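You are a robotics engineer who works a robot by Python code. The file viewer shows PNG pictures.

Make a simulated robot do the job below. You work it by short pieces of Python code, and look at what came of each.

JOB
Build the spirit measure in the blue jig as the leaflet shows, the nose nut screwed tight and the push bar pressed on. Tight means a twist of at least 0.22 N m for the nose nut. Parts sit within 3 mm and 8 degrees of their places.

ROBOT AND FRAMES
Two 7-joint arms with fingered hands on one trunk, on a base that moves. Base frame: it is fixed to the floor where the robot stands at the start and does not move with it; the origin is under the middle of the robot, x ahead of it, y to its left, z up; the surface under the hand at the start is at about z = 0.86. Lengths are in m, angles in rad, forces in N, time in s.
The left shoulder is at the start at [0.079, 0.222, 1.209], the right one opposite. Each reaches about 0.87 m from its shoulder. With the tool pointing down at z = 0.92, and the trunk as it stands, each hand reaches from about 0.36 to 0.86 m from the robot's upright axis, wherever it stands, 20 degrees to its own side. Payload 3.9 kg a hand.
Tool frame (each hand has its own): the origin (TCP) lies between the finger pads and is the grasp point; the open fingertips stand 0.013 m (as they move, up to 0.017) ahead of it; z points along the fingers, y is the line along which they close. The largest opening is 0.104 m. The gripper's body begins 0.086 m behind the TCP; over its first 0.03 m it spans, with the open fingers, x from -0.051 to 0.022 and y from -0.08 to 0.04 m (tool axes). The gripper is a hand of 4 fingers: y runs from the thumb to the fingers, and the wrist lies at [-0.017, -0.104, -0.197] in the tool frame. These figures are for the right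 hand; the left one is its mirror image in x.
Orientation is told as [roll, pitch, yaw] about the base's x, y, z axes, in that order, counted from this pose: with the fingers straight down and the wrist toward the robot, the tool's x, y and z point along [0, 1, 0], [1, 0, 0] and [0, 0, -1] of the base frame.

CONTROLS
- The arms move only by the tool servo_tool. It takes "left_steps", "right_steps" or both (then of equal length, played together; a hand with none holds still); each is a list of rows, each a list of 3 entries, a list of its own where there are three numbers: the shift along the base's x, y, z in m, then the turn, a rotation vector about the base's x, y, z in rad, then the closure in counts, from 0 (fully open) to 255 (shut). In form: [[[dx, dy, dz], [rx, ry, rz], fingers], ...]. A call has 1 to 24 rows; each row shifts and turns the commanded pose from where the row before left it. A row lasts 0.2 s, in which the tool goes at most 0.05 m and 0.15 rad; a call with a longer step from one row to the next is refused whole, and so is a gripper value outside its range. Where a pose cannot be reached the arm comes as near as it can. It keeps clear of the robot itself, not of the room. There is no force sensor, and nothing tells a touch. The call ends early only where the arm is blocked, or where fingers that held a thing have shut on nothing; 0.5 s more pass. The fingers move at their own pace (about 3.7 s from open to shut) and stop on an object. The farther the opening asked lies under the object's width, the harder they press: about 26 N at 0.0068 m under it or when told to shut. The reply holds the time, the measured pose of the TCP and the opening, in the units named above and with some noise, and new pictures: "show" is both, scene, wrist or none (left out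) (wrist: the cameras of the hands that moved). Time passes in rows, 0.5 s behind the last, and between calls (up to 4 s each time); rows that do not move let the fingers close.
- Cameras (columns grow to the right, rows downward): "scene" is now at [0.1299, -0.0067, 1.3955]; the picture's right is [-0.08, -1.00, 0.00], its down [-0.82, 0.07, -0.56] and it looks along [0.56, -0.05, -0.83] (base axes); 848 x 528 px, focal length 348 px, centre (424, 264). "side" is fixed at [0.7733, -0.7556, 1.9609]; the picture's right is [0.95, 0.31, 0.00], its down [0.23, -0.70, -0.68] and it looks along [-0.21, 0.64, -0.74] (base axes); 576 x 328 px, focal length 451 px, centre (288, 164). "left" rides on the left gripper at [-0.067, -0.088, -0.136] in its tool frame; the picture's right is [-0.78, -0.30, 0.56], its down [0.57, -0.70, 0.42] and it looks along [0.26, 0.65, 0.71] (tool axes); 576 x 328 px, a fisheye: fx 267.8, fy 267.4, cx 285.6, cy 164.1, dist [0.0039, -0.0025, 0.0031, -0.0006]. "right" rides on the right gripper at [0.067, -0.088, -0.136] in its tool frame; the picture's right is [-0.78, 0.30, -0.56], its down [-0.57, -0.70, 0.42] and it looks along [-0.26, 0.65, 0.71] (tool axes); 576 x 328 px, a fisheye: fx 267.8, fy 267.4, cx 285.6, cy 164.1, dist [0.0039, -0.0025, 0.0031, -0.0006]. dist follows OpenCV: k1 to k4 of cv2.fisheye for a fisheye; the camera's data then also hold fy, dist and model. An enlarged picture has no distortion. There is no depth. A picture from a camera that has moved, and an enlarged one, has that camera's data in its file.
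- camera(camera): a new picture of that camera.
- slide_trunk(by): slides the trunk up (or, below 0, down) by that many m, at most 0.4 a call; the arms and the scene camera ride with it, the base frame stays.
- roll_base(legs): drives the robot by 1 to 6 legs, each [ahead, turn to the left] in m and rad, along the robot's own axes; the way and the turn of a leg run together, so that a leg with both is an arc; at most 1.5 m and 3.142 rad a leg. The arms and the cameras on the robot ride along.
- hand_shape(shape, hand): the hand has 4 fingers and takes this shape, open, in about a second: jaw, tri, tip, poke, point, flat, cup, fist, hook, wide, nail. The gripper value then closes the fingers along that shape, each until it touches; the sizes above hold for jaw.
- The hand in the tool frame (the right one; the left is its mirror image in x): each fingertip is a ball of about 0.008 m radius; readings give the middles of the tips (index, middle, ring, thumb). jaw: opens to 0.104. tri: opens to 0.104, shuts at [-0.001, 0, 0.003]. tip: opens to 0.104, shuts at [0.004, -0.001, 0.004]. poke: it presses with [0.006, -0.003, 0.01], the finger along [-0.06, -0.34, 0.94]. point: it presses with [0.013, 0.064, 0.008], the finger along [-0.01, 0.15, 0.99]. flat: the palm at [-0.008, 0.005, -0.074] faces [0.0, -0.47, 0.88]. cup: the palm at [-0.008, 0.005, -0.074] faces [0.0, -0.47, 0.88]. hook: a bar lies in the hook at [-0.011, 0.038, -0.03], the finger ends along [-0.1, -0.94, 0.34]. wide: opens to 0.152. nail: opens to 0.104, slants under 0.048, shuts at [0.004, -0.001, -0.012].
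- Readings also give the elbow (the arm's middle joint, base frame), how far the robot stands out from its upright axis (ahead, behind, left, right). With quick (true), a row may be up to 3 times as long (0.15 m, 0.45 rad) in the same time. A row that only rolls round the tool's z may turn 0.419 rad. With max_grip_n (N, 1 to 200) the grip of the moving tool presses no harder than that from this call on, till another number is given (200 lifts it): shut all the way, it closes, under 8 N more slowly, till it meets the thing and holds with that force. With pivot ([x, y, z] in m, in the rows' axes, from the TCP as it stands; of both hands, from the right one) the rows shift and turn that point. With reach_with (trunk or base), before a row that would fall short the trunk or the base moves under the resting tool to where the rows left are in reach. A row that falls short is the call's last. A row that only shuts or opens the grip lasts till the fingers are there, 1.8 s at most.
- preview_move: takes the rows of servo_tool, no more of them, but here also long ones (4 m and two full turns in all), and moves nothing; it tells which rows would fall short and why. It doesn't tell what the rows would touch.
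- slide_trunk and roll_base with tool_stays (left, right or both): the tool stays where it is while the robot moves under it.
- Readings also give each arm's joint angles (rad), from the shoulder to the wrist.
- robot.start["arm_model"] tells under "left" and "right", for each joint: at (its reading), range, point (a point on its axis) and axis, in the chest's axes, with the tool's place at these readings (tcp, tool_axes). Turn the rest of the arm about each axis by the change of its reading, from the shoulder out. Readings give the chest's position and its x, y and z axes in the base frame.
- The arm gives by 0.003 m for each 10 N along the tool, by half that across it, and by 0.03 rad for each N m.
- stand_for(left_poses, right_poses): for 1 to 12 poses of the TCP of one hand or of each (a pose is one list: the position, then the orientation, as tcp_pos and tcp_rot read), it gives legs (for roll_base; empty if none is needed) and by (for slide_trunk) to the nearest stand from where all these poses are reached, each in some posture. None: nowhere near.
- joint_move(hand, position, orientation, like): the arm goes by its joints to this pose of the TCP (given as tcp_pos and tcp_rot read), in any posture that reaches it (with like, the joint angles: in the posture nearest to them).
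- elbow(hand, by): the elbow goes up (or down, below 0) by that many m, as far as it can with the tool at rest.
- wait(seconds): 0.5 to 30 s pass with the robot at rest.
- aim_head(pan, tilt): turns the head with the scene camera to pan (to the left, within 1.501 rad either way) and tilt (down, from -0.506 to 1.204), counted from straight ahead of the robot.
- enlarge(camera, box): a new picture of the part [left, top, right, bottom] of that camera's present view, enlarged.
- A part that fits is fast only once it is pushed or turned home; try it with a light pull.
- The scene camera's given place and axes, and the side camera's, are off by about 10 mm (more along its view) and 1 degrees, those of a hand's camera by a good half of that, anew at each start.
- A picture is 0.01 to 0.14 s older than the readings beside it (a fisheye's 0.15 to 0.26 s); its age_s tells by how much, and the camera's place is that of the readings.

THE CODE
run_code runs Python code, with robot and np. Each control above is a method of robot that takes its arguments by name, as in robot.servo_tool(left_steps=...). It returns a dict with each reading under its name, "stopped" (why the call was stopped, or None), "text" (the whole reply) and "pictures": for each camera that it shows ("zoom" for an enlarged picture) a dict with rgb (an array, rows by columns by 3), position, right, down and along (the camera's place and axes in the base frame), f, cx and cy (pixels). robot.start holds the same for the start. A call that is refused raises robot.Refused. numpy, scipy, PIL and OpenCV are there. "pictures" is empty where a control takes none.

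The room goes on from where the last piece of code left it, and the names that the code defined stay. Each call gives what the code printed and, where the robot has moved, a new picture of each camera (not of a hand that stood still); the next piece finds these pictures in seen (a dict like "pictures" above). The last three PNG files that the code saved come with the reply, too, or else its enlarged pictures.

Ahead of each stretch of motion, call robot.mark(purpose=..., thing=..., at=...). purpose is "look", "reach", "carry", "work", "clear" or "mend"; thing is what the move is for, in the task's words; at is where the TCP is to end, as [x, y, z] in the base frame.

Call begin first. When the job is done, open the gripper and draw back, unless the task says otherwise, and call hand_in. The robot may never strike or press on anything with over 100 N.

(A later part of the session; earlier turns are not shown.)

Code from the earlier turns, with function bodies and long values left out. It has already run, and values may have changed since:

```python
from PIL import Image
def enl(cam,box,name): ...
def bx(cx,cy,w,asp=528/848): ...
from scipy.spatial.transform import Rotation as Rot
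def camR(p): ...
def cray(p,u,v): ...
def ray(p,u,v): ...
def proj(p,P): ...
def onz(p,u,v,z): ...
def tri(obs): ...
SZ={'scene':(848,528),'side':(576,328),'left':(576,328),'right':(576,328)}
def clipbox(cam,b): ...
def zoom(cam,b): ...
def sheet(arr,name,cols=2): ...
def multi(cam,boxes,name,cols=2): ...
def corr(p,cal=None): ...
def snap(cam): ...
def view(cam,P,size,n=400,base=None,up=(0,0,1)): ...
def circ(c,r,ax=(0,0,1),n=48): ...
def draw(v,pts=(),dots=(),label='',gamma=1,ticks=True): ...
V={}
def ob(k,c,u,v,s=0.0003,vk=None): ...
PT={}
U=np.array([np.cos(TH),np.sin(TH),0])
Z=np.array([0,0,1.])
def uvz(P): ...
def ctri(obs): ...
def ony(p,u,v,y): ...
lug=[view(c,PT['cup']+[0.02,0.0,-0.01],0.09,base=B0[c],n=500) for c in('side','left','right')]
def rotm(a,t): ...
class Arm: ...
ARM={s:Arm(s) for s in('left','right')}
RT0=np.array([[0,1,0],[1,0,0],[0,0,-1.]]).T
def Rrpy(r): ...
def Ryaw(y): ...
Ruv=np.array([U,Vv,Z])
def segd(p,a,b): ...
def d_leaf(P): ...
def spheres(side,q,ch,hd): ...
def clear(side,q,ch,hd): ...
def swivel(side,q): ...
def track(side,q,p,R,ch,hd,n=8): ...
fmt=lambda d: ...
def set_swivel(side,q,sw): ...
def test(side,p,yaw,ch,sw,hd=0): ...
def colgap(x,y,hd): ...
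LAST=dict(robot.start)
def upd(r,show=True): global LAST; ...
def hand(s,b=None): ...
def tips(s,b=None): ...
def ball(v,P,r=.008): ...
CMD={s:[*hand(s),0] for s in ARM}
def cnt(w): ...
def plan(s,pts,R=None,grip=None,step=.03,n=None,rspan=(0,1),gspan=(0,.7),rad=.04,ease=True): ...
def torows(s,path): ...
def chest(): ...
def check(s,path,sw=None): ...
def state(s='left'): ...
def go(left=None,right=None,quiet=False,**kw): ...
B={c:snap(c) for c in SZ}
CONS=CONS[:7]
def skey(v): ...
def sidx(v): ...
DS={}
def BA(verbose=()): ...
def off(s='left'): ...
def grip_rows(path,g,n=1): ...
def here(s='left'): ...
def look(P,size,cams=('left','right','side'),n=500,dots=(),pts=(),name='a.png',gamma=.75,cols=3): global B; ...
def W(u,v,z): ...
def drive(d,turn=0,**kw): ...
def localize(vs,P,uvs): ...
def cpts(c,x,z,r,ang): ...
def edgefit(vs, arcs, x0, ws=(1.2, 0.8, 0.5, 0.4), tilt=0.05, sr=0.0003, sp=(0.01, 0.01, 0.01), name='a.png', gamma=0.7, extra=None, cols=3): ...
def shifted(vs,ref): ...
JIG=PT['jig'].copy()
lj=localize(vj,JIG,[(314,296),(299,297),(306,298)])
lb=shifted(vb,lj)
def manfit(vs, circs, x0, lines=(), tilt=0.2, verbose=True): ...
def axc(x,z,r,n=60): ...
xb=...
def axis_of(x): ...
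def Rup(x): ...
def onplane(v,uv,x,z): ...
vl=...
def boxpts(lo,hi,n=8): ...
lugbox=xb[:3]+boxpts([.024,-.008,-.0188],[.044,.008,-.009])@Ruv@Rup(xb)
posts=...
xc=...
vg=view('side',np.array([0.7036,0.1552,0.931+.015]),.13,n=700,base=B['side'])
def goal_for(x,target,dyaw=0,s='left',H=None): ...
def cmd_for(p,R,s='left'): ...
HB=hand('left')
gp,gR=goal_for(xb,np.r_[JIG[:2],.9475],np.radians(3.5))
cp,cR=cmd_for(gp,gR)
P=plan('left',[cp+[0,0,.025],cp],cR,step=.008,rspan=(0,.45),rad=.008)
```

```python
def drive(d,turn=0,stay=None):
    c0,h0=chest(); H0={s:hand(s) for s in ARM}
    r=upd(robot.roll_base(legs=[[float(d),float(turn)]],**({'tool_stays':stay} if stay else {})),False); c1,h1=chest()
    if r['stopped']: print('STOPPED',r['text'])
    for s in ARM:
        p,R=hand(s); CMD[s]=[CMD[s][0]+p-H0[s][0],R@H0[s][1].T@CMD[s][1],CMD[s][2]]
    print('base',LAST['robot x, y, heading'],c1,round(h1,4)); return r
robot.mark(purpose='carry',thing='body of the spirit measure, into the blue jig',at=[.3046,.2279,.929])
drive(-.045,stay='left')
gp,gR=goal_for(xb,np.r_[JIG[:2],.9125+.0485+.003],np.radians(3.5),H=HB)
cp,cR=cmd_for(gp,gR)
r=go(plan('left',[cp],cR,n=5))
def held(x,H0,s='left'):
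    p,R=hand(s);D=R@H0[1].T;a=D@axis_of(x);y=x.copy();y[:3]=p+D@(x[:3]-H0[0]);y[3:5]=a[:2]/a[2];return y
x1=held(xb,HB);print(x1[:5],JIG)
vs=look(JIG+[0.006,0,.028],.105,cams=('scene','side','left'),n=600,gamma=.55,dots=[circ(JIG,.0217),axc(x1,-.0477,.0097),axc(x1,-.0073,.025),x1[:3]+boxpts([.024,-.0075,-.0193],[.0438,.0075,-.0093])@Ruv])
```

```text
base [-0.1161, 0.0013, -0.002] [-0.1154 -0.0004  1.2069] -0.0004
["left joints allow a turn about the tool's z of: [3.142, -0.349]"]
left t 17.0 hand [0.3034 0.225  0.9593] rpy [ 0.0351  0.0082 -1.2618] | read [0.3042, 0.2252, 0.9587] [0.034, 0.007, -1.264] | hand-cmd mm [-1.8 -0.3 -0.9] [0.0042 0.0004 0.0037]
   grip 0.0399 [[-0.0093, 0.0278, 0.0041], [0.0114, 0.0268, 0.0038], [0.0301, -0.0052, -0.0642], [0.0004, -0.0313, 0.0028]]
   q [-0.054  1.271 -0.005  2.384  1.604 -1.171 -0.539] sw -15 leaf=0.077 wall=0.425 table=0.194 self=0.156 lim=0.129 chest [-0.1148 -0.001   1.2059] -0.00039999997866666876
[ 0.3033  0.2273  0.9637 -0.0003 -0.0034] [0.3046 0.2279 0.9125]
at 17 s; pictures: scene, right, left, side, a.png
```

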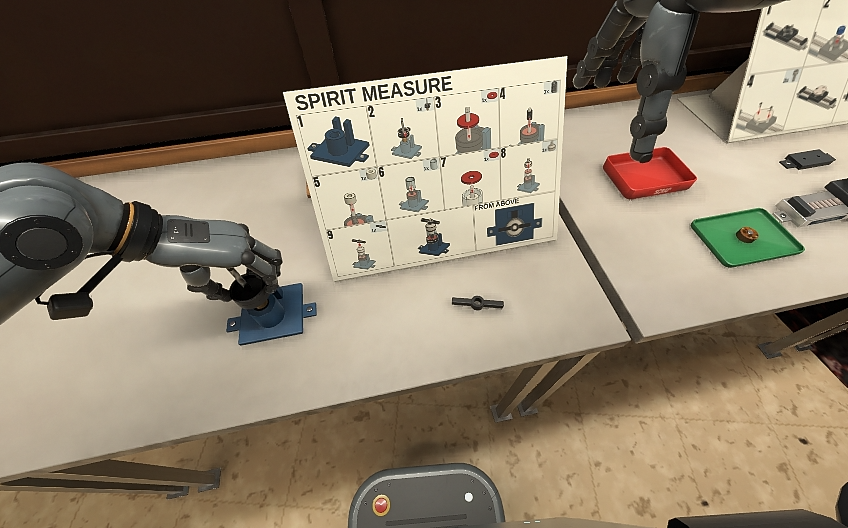

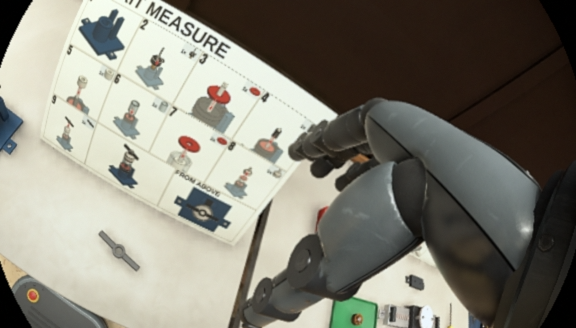

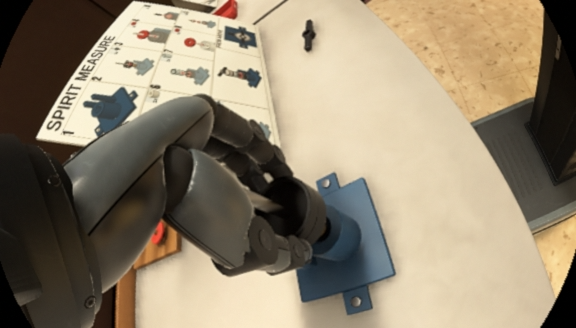

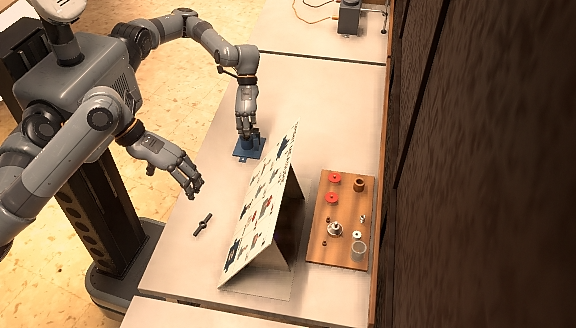

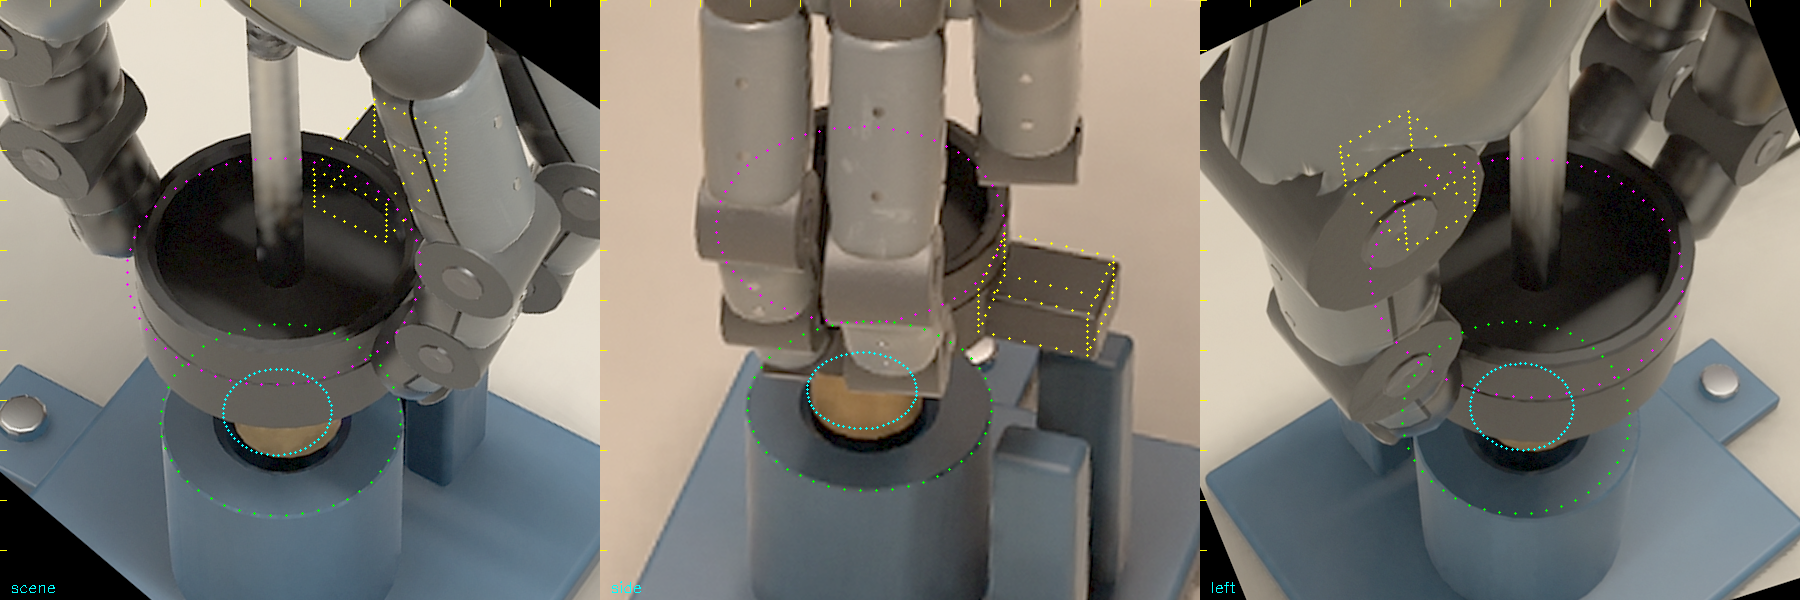

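```python
def autoloc(vs,P,arcs,name='b.png',ws=(2.5,1.5,.8,.5)):
    out=[];ims=[]
    for i,v in enumerate(vs):
        a=[(z,r_,{0:d[i]}) for z,r_,d in arcs if i in d]
        x=edgefit([v],a,P,ws=ws,tilt=1e-4,sr=.00005,sp=(.002,.002,.002),name='_t.png');ims.append(np.array(Image.open('_t.png')))
        out+=localize([v],P,[proj(corr(v),x[:3])])
    import os;os.remove('_t.png');sheet(ims,name,3);return out
lv=localize(vs,JIG,[(283.5,419),(269.5,403),(327,418)])
xb2=manfit(lv,[(0,0,.0248,.0003,{0:[(133,245),(225,137),(330,136),(170,168)],2:[(494,240),(420,143),(470,183)],1:[(410,198)]}),
 (-.0075,.0002,.0251,.0001,{0:[(280,383),(200,366),(160,335),(350,371)],2:[(330,398),(420,386),(460,353),(270,385)]}),
 (-.0191,.0002,.0251,.0001,{0:[(282,428),(200,409),(350,416)],2:[(330,441),(400,432),(450,396),(270,427)]}),
 (-.0477,.001,.0097,.0002,{0:[(288,459),(236,426),(340,424),(255,450),(320,450)],2:[(337,453),(305,443),(368,442)],1:[(267,438),(212,400),(323,400)]})],x1[:3],
 [(.004,.0001,{0:[(248,70),(298,70),(256,255),(303,255)],2:[(311,160),(369,100),(312,262),(361,262)]})])
print(xb2[:3]-JIG,'cork',xb2[:3]-.0477*axis_of(xb2)-JIG)
for nm,i,u,v,dz in[('topL',1,521,261,-.0093),('topR',1,496,312,-.0093),('botR',1,494,357,-.0193),('scene root',0,343,139,-.0093),('scene tip',0,374,101,-.0093)]: print(nm,uvz(Rup(xb2)@(onplane(lv[i],(u,v),xb2,dz)-xb2[:3])))
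sheet([draw(v,gamma=.55,dots=[circ(JIG,.0217),circ(JIG,.0124)]+[axc(xb2,xb2[5+k],xb2[9+k]) for k in (1,3)]) for v in lv],'a.png',3)
```

```text
local scene [-0.2  0.5  0.1]
 local side [ 0.2 -0.2 -0.3]
 local left [1.9 1.3 0.6]
fit [0.3045 0.2273 0.9637] tilt [-0.005   0.0136] z [  0.   -7.5 -19.3 -49. ] r [24.97 25.07 25.1   9.73  3.97] sd [0.08 0.07 0.18 2.44 2.49] 
 res [ 0.   0.2 -0.3  0.2 -0.5  0.5 -0.   0.1  0.   0.2  0.   0.3 -0.5  0.3 -0.3 -0.6  0.3  0.4  0.5 -0.2  0.1 -0.5 -0.4  0.1  0.1 -0.4  0.1 -0.1 -0.  -0.5  0.1
  0.2  0.   0.2  0.1 -0.1  0.4 -0.4  0.1 -0.2 -0.  -0.1]
[-0.0001 -0.0006  0.0511] cork [ 0.0001 -0.0013  0.0034]
topL [ 0.0444  0.0067 -0.0093]
topR [ 0.0441 -0.0071 -0.0093]
botR [ 0.0441 -0.0078 -0.0193]
scene root [ 0.0316  0.008  -0.0093]
scene tip [ 0.0422  0.0082 -0.0093]
at 17 s; pictures: a.png
```

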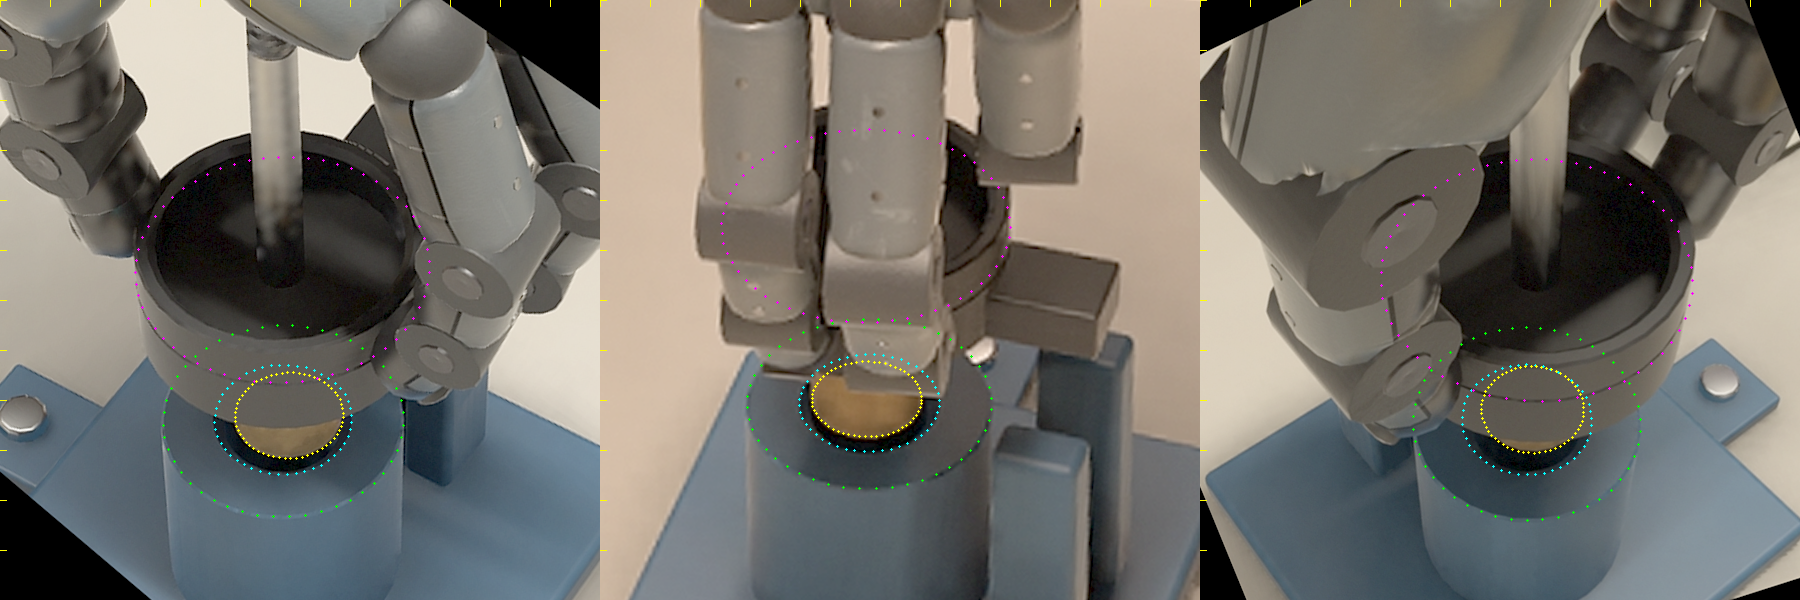

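```python
HB=hand('left')
gp,gR=goal_for(xb2,np.r_[JIG[:2],.9316])
cp,cR=cmd_for(gp,gR)
g=CMD['left'][2]
P=[(cp+[0,0,h],cR,g) for h in(.030,.027,.022,.017,.013,.009,.005,.002,0)]
r=go(P)
x1=held(xb2,HB);print(x1[:5]-np.r_[JIG,0,0])
xs=np.r_[JIG[:2],.9318,0,0]
vs=look(JIG+[0.006,0,.02],.105,cams=('scene','side','left'),n=600,gamma=.55,dots=[axc(xs,-.0193,.025),axc(xs,-.0075,.025),xs[:3]+boxpts([.024,-.0075,-.0193],[.0438,.0075,-.0093])@Ruv])
```

```text
["left joints allow a turn about the tool's z of: [3.142, -0.524]"]
left t 19.2 hand [0.3039 0.2267 0.9303] rpy [ 0.0316  0.0183 -1.2626] | read [0.3035, 0.2253, 0.9279] [0.03, 0.018, -1.261] | hand-cmd mm [-1.3  0.6  2.1] [-0.0008  0.0019  0.0029]
   grip 0.0404 [[-0.0093, 0.0278, 0.0041], [0.0109, 0.0266, 0.0034], [0.0301, -0.0052, -0.0642], [0.001, -0.031, 0.0022]]
   q [-0.056  1.25  -0.094  2.358  1.532 -1.134 -0.565] sw -15 leaf=0.065 wall=0.424 table=0.186 self=0.161 lim=0.155 chest [-0.1153 -0.0011  1.206 ] -0.00029999999100000044
[0.0005 0.001  0.0221 0.0015 0.005 ]
at 19 s; pictures: scene, left, side, a.png
```

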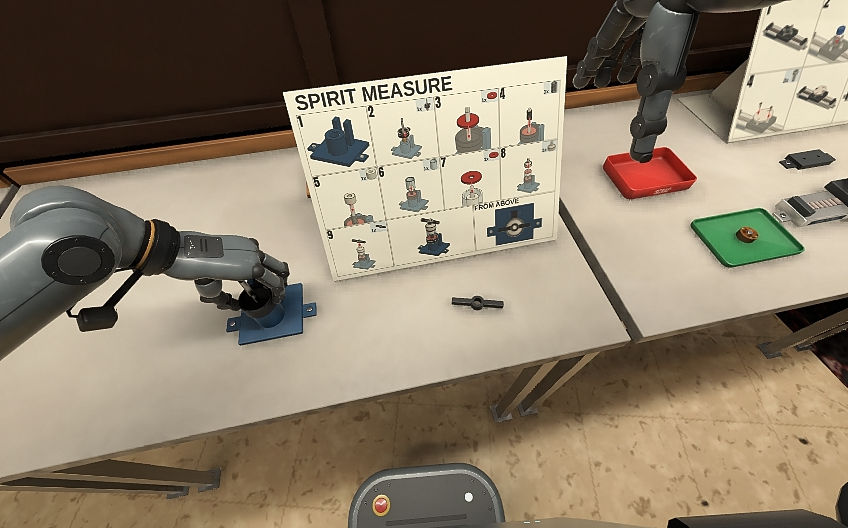

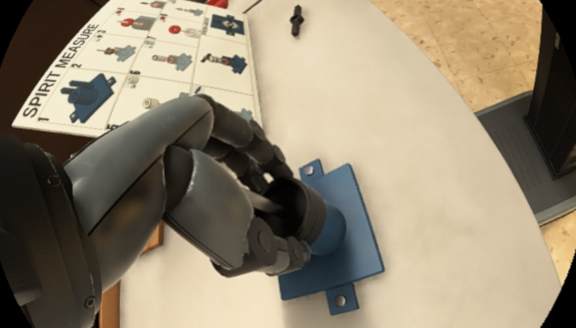

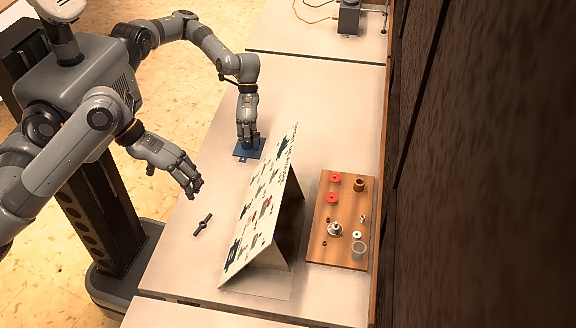

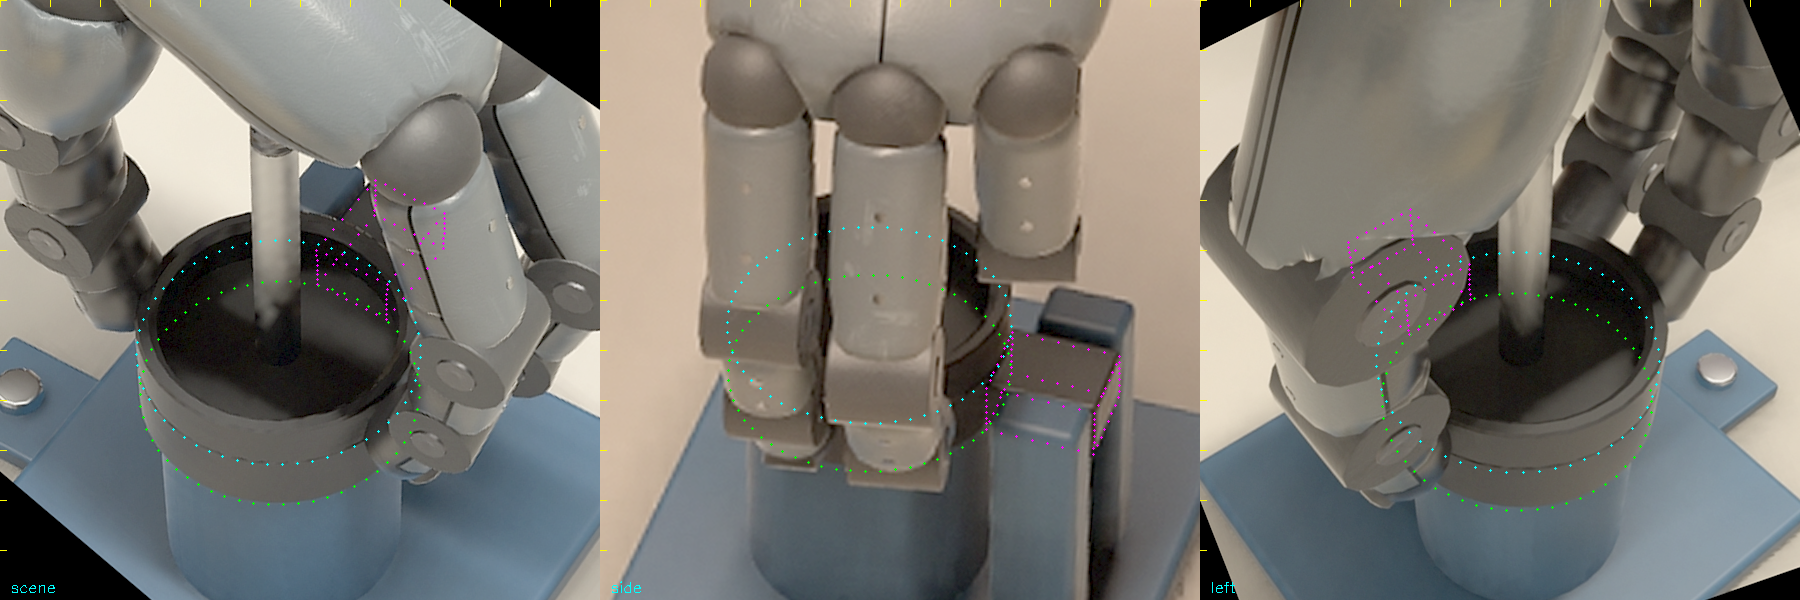

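```python
def chain(s,*segs):
    sv=list(CMD[s]);P=[]
    for f in segs:
        P+=f();CMD[s]=list(P[-1])
    CMD[s]=sv;return P
Rw=Ryaw(np.radians(-58))
pre=np.r_[PT['w1'][:2],.912]
p0=CMD['left'][0].copy()
P1=[(p0+[0,0,.002],CMD['left'][1],255),(p0+[0,0,.002],CMD['left'][1],cnt(.062))]
robot.mark(purpose='clear',thing='body of the spirit measure',at=(p0+[0,0,.05]).tolist())
r=go(P1)
P=chain('left',lambda:plan('left',[p0+[0,0,.06],W(.42,.205,.99),W(.60,.195,.98),pre+[0,0,.045],pre],Rw,cnt(.054),step=.035,rspan=(.3,.85),gspan=(.4,1),rad=.045))
check('left',P)
vs=look(JIG+[0.006,0,.02],.105,cams=('scene','side','left'),n=600,gamma=.55,dots=[axc(xs,-.0193,.025),axc(xs,-.0075,.025)])
```

```text
["left joints allow a turn about the tool's z of: [3.142, -0.524]"]
left t 20.6 hand [0.3026 0.2265 0.9303] rpy [ 0.0305  0.0206 -1.2617] | read [0.3016, 0.2272, 0.9296] [0.03, 0.019, -1.26] | hand-cmd mm [-2.7  0.4  0.2] [0.0012 0.0036 0.0039]
   grip 0.0628 [[-0.0094, 0.0384, 0.0039], [0.0114, 0.0385, 0.0045], [0.0299, -0.0069, -0.0551], [0.0005, -0.0396, 0.0035]]
   q [-0.056  1.251 -0.093  2.358  1.534 -1.136 -0.562] sw -15 leaf=0.065 wall=0.424 table=0.186 self=0.161 lim=0.155 chest [-0.115  -0.001   1.2059] -0.00039999997866666876
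left 15 rows; min leaf=0.030 wall=0.105 table=0.189 self=0.160 lim=0.149 | end leaf=0.030 wall=0.105 table=0.191 self=0.259 lim=0.851 sw -36 [ 1.06  0.55 -0.65  0.89  1.39 -1.16 -0.73]
   every row is in reach
at 21 s; pictures: scene, left, side, a.png
```

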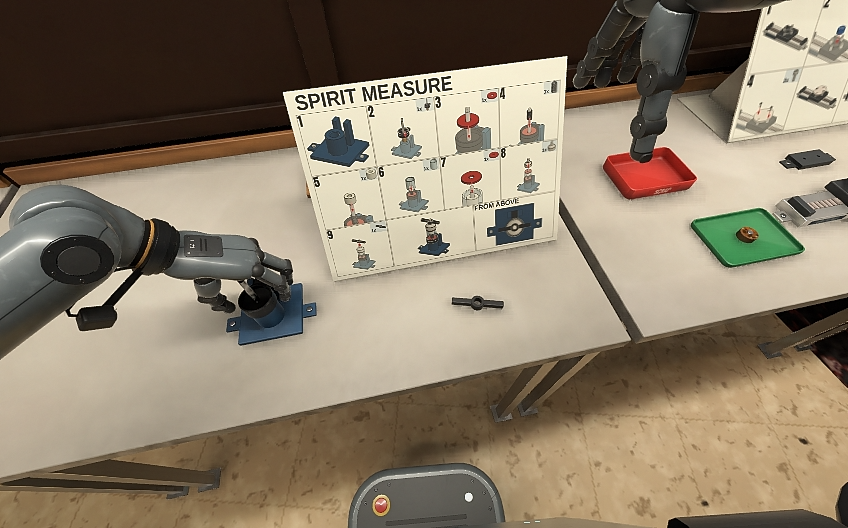

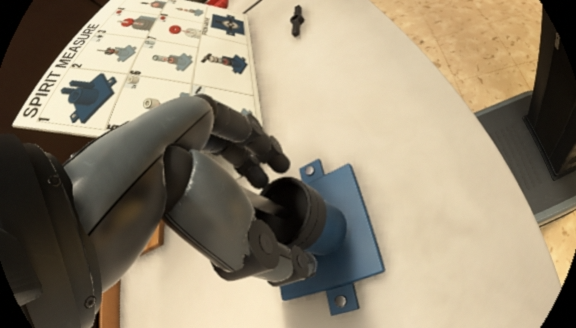

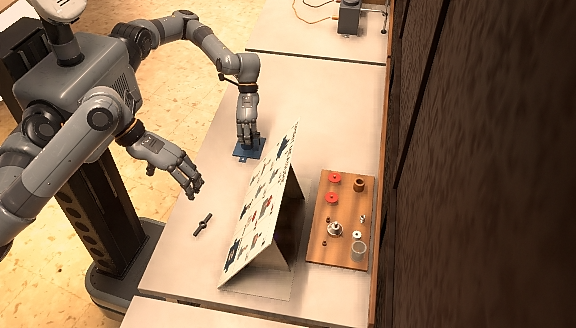

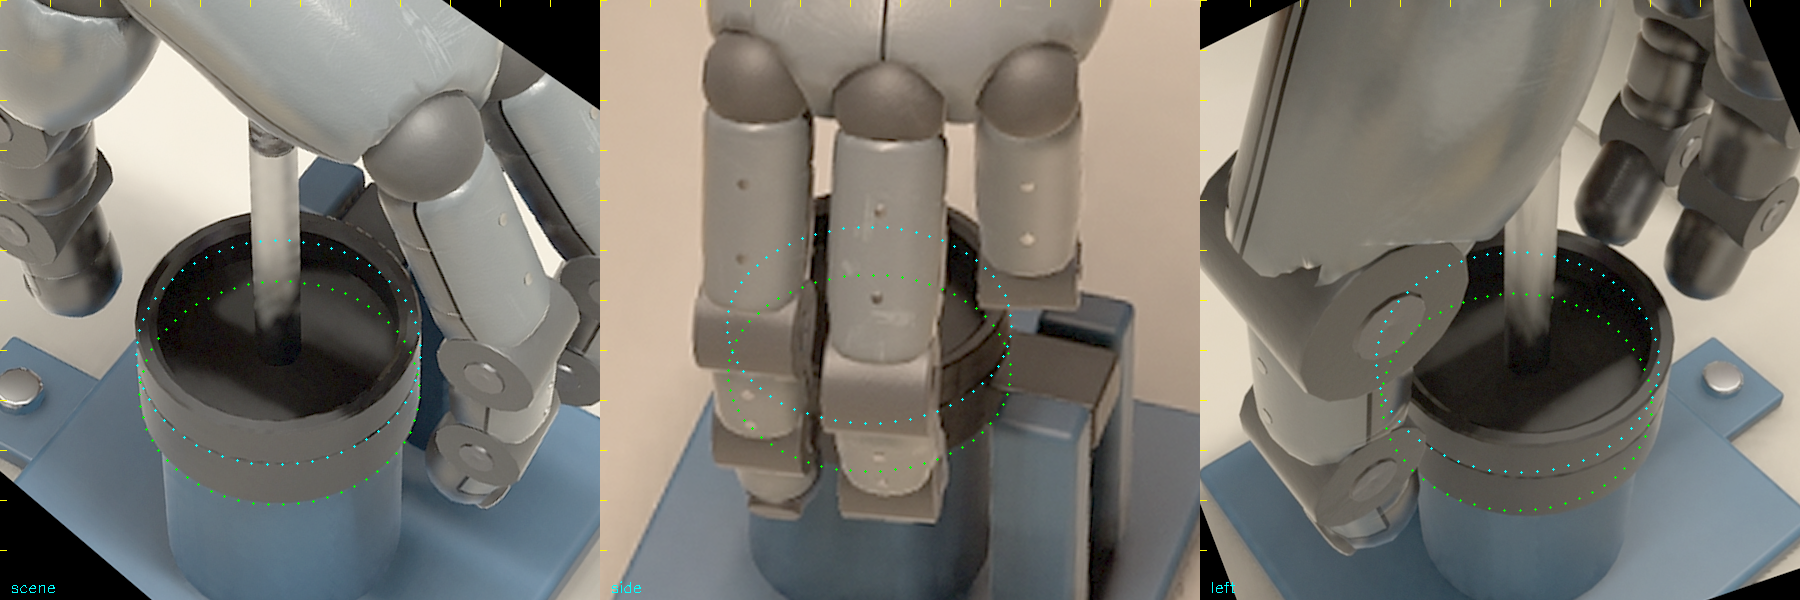

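```python
def est(s='left'):
    p,R=hand(s); return (p+np.array(LAST[s+'_tcp_pos'])+[0,0,.001])/2,R
def resync(s='left',k=1.):
    p,R=est(s); CMD[s][0]=CMD[s][0]+k*(p-CMD[s][0]); CMD[s][1]=Rot.from_rotvec(k*Rot.from_matrix(R@CMD[s][1].T).as_rotvec()).as_matrix()@CMD[s][1]
resync(k=.7);p0=CMD['left'][0].copy()
P=plan('left',[p0+[0,0,.065],W(.42,.205,.995),W(.60,.195,.98),pre+[0,0,.045],pre],Rw,cnt(.054),step=.035,rspan=(.3,.85),gspan=(.4,1),rad=.045)
robot.mark(purpose='reach',thing='first red washer',at=[*PT['w1'][:2],.8926])
r=go(P)
B={c:snap(c) for c in SZ}
ims=[]
for k in ['w1','w2','white','nut','glass','spring']:
    V[k+'_b','left']=v=view('left',PT[k],.06,base=B['left']); ims.append(draw(v,pts=[PT[k]],label=k,gamma=.8))
T=tips('left',B['left'])
v=view('side',PT['w1']+[0,0,.01],.11,base=B['side']);ims.append(draw(v,dots=[ball(v,t,.0075) for t in T[[0,1,3]]]))
v=view('left',PT['w1']+[0,0,.01],.11,base=B['left']);ims.append(draw(v,dots=[ball(v,t,.0075) for t in T[[0,1,3]]]))
ST=np.r_[JIG[:2],.9912]
for c in('scene','side','right'):
    V['st',c]=v=view(c,ST,.04,base=B[c]); ims.append(draw(v,pts=[ST],label='stem '+c))
V['cupj','side']=v=view('side',xs[:3],.1,base=B['side']);ims.append(draw(v,dots=[axc(xs,-.0193,.025),axc(xs,0,.025)]))
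sheet(ims,'a.png',4)
```

```text
["left joints allow a turn about the tool's z of: [0.175, -2.269]"]
left t 24.1 hand [0.625  0.1646 0.9112] rpy [ 0.0038  0.0059 -1.0151] | read [0.6241, 0.1656, 0.9109] [0.004, 0.005, -1.015] | hand-cmd mm [ 0.8 -0.1 -0.8] [ 0.007  -0.0001 -0.0028]
   grip 0.0531 [[-0.01, 0.0338, 0.0037], [0.0111, 0.0348, 0.004], [0.0304, -0.0077, -0.0541], [-0.0001, -0.0344, 0.0026]]
   q [ 1.051  0.532 -0.623  0.89   1.354 -1.168 -0.735] sw -39 leaf=0.028 wall=0.106 table=0.188 self=0.257 lim=0.839 chest [-0.1149 -0.001   1.206 ] -0.00029999999100000044
at 24 s; pictures: scene, left, side, a.png
```

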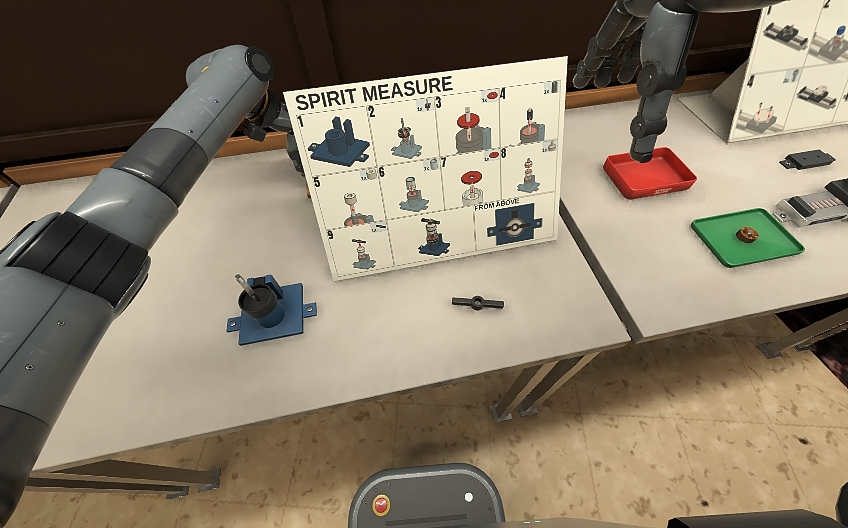

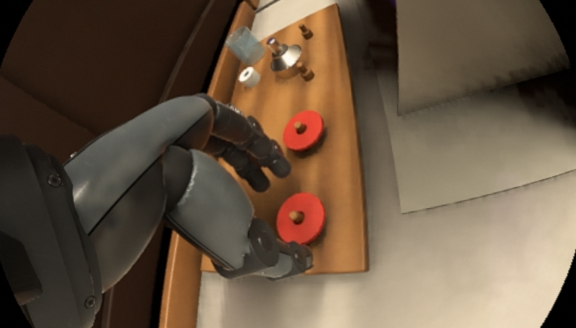

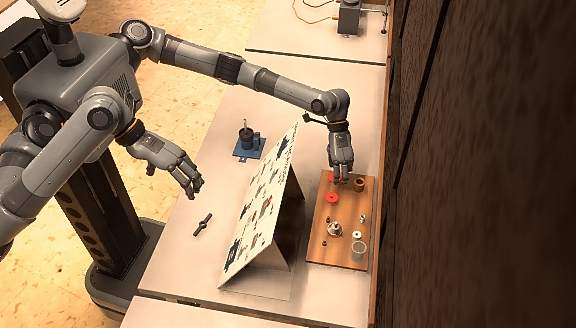

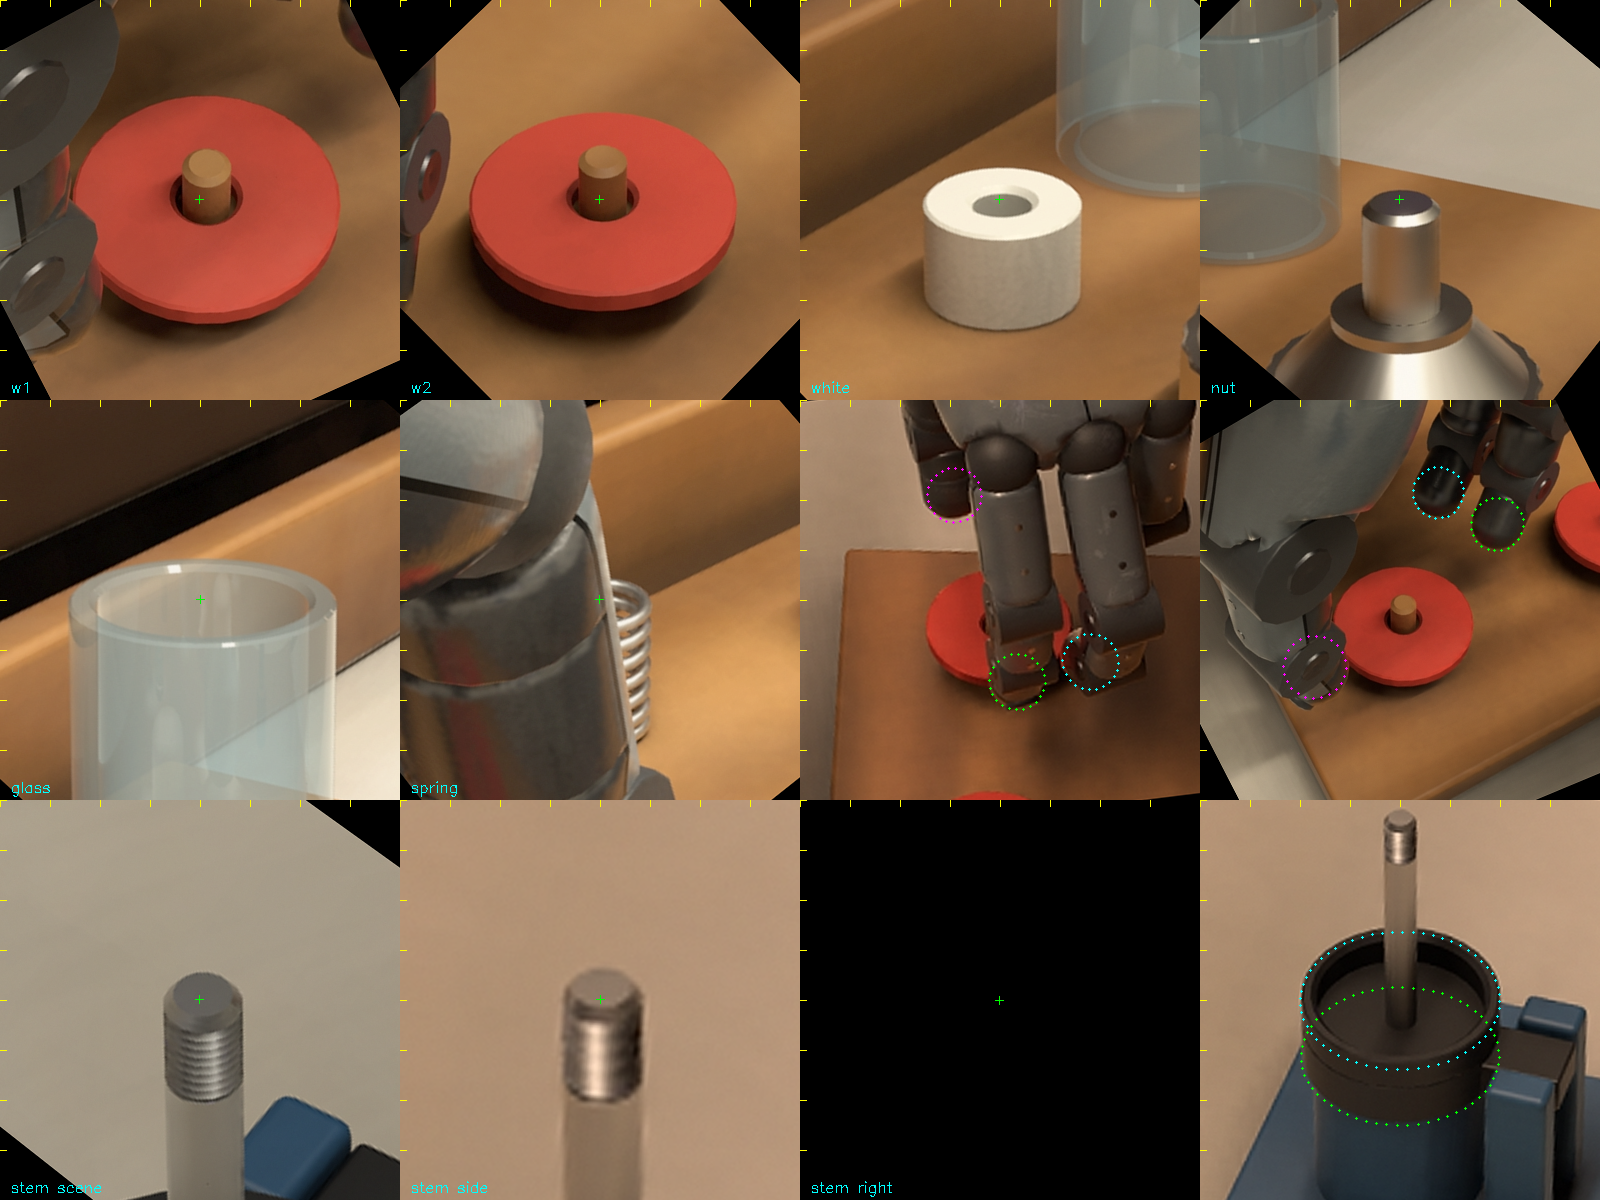

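```python
for k,u,v in [('w1',207,197),('w2',603.5,199),('white',1002.5,202),('nut',1401,203),('glass',203,603)]: ob(k,'left',u,v,.0002,vk=k+'_b')
ob('peg1','left',207,164,.0002,vk='w1_b');ob('peg2','left',603,157,.0002,vk='w2_b')
ob('st','scene',202.5,994,.0002);ob('st','side',603,988,.0003)
CONS.append(lambda P:np.array([(P['st'][2]-P['jig'][2]-.080)/.0006]))
PT['st']=ST.copy()
BA(['st','jig','w1','w2','white','nut','glass','glassb','spring'])
def truehand(b):
    j=sidx(b);p,R=hand(b['cam'],b);return p+DS[j][3:],Rot.from_rotvec(DS[j][:3]).as_matrix()@R
tp,tR=truehand(B['left']);print(tp,Rot.from_matrix(tR@RT0.T).as_euler('xyz'),'w1 in tool',tR.T@(PT['w1']-tp))
xw=edgefit([V['w1_b','left']],[(-.0004,.02,{0:[(95,255)]}),(-.0028,.02,{0:[(-45,80)]})],PT['w1']-DS[sidx(B['left'])][3:],tilt=.002,sr=1e-5,name='b.png',ws=(1,.6,.4))
hp,hR=hand('left');print('by size',hR.T@(xw[:3]-hp))
xw=edgefit([V['peg1','side'],V['peg1','left'],V['w1_a','left']],[(-.0004,.02,{i:[(95,265)] for i in range(3)}),(-.0028,.02,{i:[(-80,80)] for i in range(3)})],PT['w1'],tilt=.002,name='a.png',ws=(1,.6,.4))
```

```text
scene [-0.0022 -0.0144  0.0051  0.0029 -0.0116  0.0183] sd [0.0023 0.0025 0.0017 0.0016 0.0013 0.0011]
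side [-0.0049 -0.0034 -0.001  -0.0005 -0.0034  0.0008] sd [0.002  0.002  0.0019 0.0027 0.0028 0.002 ]
left [-0.0001 -0.0111 -0.0045  0.0022  0.0028 -0.0063] sd [0.0021 0.002  0.002  0.0005 0.0005 0.0005]
right [ 0.0106  0.0053 -0.0024 -0.0009 -0.0011  0.007 ] sd [0.0026 0.0029 0.002  0.0008 0.0007 0.0013]
  snap 0 left [0.5195 0.3138 1.1737] [ 0.3  0.3  1.1  0.2  0.2 -0.2]
  snap 1 right [ 0.5675 -0.2124  1.1228] [0.  0.3 0.6 0.1 0.4 0.1]
  snap 2 left [0.7024 0.1542 1.0155] [-0.1 -0.3 -0.7 -0.2 -0.9 -0.2]
  snap 3 scene [ 0.1299 -0.0067  1.3955] [-0.3 -0.3 -0.3  0.3 -0.2 -0. ]
  snap 4 right [ 0.4409 -0.2115  1.1946] [-0.2 -1.  -0.5 -0.2 -0.6 -0.1]
  snap 5 scene [ 0.061  -0.0067  1.3958] [ 0.2  0.7  0.4 -0.4  0.2 -0.1]
  snap 6 left [0.3041 0.2289 0.9944] [ 0.1 -0.1  0.   0.1  0.1  0. ]
  snap 7 left [0.625  0.1646 0.9112] [-0.8 -0.1  0.1 -0.3  0.7  0.3]
  snap 8 scene [ 0.0149 -0.0067  1.396 ] [ 0.1 -0.3 -0.1  0.1  0.   0.1]
glass [ 0.7505 -0.0812  0.9221] sd [0.8 0.7 0.8] res [('si', -0.2, 0.1), ('le', -0.1, 0.1), ('ri', -0.0, -0.1), ('le', -0.0, -0.1), ('le', -0.1, 0.0)]
glassb [ 0.7505 -0.0812  0.8771] sd [0.8 0.7 0.9] res [('si', -0.1, -0.2), ('le', -0.0, -0.0), ('ri', 0.1, 0.2)]
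jig [0.3045 0.2273 0.9123] sd [0.6 0.7 0.8] res [('si', -0.0, -0.1), ('sc', -0.0, 0.1), ('si', 0.0, -0.3), ('sc', -0.1, -0.1), ('le', 0.0, -0.1), ('sc', -0.1, 0.0), ('si', 0.1, 0.2), ('le', -0.0, -0.0)]
nut [ 0.6728 -0.0235  0.9226] sd [0.7 0.6 0.7] res [('si', 0.1, -0.0), ('le', 0.1, -0.0), ('ri', -0.0, 0.0), ('le', -0.0, 0.1), ('le', 0.1, -0.1)]
spring [0.7398 0.0366 0.8994] sd [0.7 0.7 0.8] res [('si', -0.0, 0.1), ('le', 0.0, -0.0), ('ri', -0.1, 0.0), ('le', -0.1, -0.1)]
st [0.3046 0.2278 0.992 ] sd [0.7 0.8 0.9] res [('sc', 0.0, -0.0), ('si', -0.1, -0.0)]
w1 [0.6243 0.1643 0.8903] sd [0.6 0.5 0.7] res [('si', 0.1, -0.1), ('le', 0.0, -0.1), ('le', 0.1, -0.2), ('le', -0.1, 0.1)]
w2 [0.6347 0.0854 0.8903] sd [0.6 0.5 0.7] res [('si', 0.1, 0.2), ('le', -0.0, 0.1), ('le', 0.1, 0.0), ('le', -0.1, -0.1)]
white [ 0.7358 -0.0228  0.8927] sd [0.7 0.6 0.8] res [('si', 0.1, -0.1), ('le', 0.1, 0.1), ('ri', 0.0, -0.1), ('le', 0.0, 0.0), ('le', 0.0, -0.0)]
cost 30.246669433852443
[0.6247 0.1654 0.9116] [ 0.0035  0.0052 -1.015 ] w1 in tool [-0.0009  0.0008  0.0213]
fit [0.6229 0.1643 0.8923] tilt [-0.0003  0.0002] r [20. 20.] sd [0.28 0.16 0.44 1.98 1.97] inliers 56 / 57
by size [-0.002  -0.0006  0.0189]
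fit [0.6244 0.1646 0.8902] tilt [-0.0002 -0.0012] r [19.96 20.5 ] sd [0.06 0.07 0.2  1.96 1.93] inliers 121 / 161
at 24 s; pictures: b.png, a.png
```

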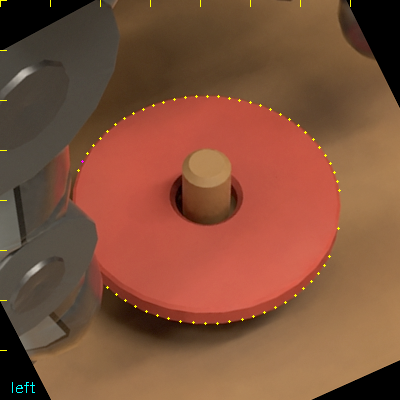

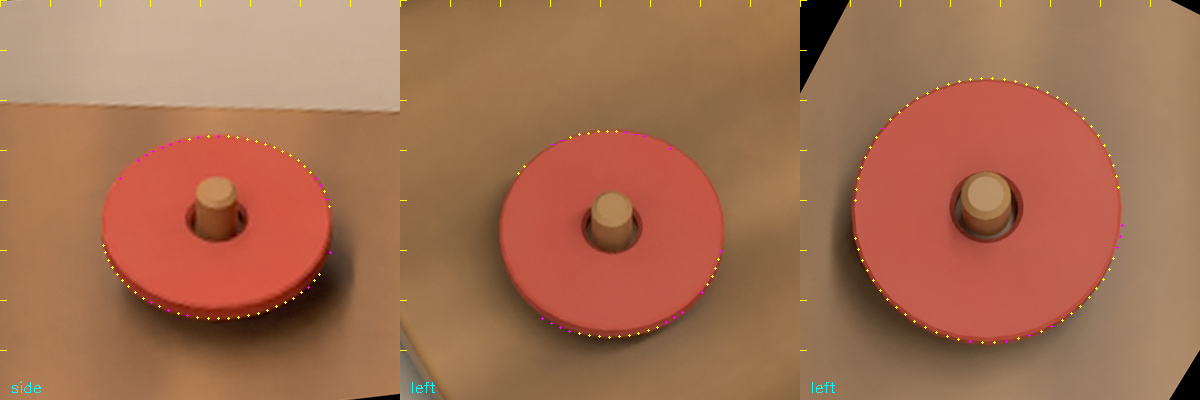

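```python
def level(R): 
    y=Rot.from_matrix(R@RT0.T).as_euler('xyz')[2]; return Ryaw(y)
def rel_goal(tp,tR,p,R,s='left'): return CMD[s][0]+(p-tp),R@tR.T@CMD[s][1]
R1=level(tR)
cp,cR=rel_goal(tp,tR,PT['w1']-[0,0,.002]-R1@[.0005,0,.0033],R1)
P=grip_rows(plan('left',[cp],cR,n=4),255)
r=go(P,max_grip_n=8)
T=tips('left')
vs=look(PT['w1']+[0,0,.005],.09,cams=('left','side'),n=700,dots=[circ(PT['w1'],.02)])
```

```text
["left joints allow a turn about the tool's z of: [0.175, -2.269]"]
left t 26.9 hand [0.6243 0.1632 0.8919] rpy [-0.0002 -0.0017 -1.0148] | read [0.6241, 0.1626, 0.8904] [-0.002, -0.003, -1.015] | hand-cmd mm [ 1.1 -0.3 -0. ] [ 0.0047 -0.0009 -0.0025]
   grip 0.0318 [[-0.0082, 0.0222, 0.0032], [0.0109, 0.022, 0.0036], [0.0303, -0.0074, -0.0593], [0.0001, -0.0288, 0.003]]
   q [ 1.04   0.504 -0.621  0.841  1.358 -1.138 -0.773] sw -40 leaf=0.028 wall=0.107 table=0.166 self=0.255 lim=0.806 chest [-0.1149 -0.0012  1.2059] -0.00039999997866666876
at 27 s; pictures: scene, left, side, a.png
```

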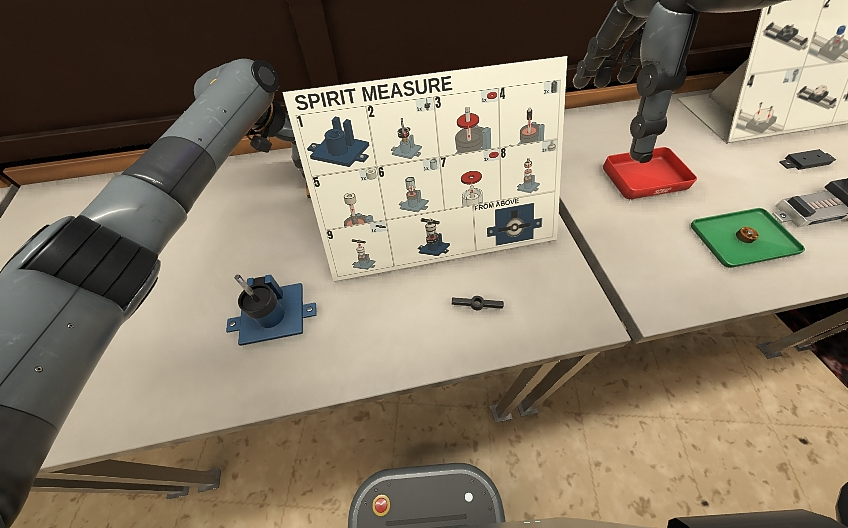

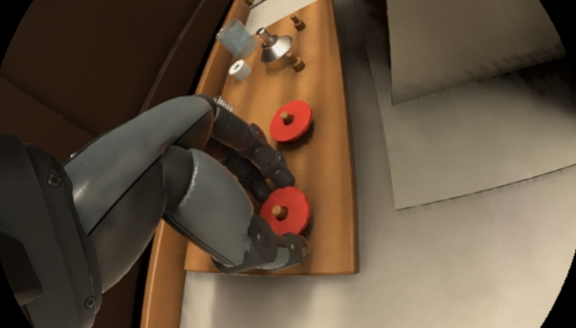

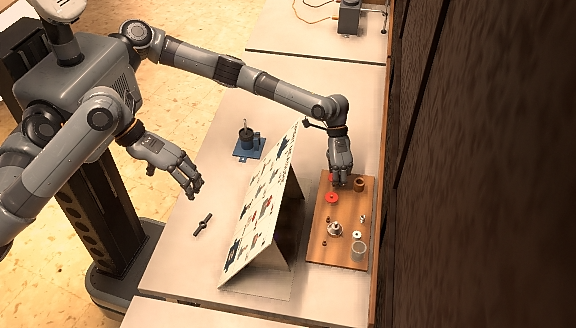

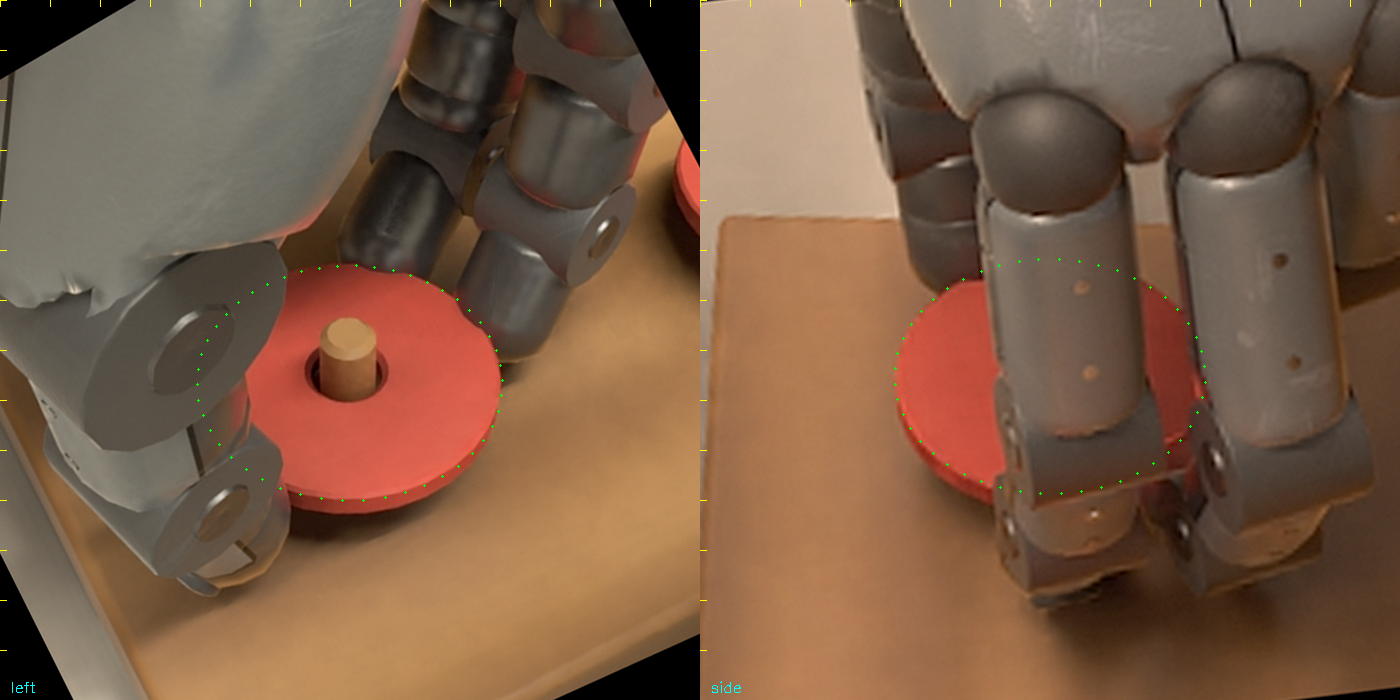

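```python
ST=PT['st'].copy();JIG=PT['jig'].copy()
p0=CMD['left'][0].copy();Rj=Ryaw(np.radians(-70))
hov=ST+[0,0,.012]-Rj@[.001,-.0015,0]
P=chain('left',lambda:[(p0+[0,0,h],CMD['left'][1],255) for h in(.005,.013,.024)],
  lambda:plan('left',[p0+[0,0,.07],W(.59,.185,1.0),W(.43,.2,1.035),hov+[0,0,.028],hov],Rj,step=.035,rspan=(0.1,.6),rad=.04))
check('left',P)
robot.mark(purpose='carry',thing='first red washer, onto the stem',at=[*ST[:2],.944])
r=go(P)
hp,hR=hand('left');xw0=hp+hR@[.001,-.0015,.0013]
CUP=np.r_[ST[:2],JIG[2]+.0193,0,0]
vs=look(ST+[0,0,-.025],.115,cams=('scene','side','left'),n=600,gamma=.6,dots=[circ(xw0,.02),axc(CUP,-.0193,.025),axc(CUP,0,.025)])
```

```text
left 17 rows; min leaf=0.029 wall=0.106 table=0.175 self=0.157 lim=0.131 | end leaf=0.095 wall=0.419 table=0.189 self=0.157 lim=0.131 sw -20 [ 0.    1.24  0.11  2.38  1.69 -1.3  -0.45]
   every row is in reach
["left joints allow a turn about the tool's z of: [3.142, -0.349]"]
left t 30.8 hand [0.3044 0.2256 1.0051] rpy [ 0.004   0.0029 -1.2211] | read [0.3042, 0.2257, 1.0037] [0.002, 0.002, -1.224] | hand-cmd mm [ 0.3 -0.4  1.1] [ 0.0041 -0.0028  0.0007]
   grip 0.0325 [[-0.0082, 0.0222, 0.0032], [0.0108, 0.0218, 0.0025], [0.0302, -0.0053, -0.0645], [0.0001, -0.0288, 0.003]]
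   q [-0.01   1.292  0.101  2.389  1.71  -1.248 -0.449] sw -16 leaf=0.094 wall=0.420 table=0.204 self=0.156 lim=0.124 chest [-0.1143 -0.0009  1.2062] -0.00039999997866666876
at 31 s; pictures: scene, left, side, a.png
```

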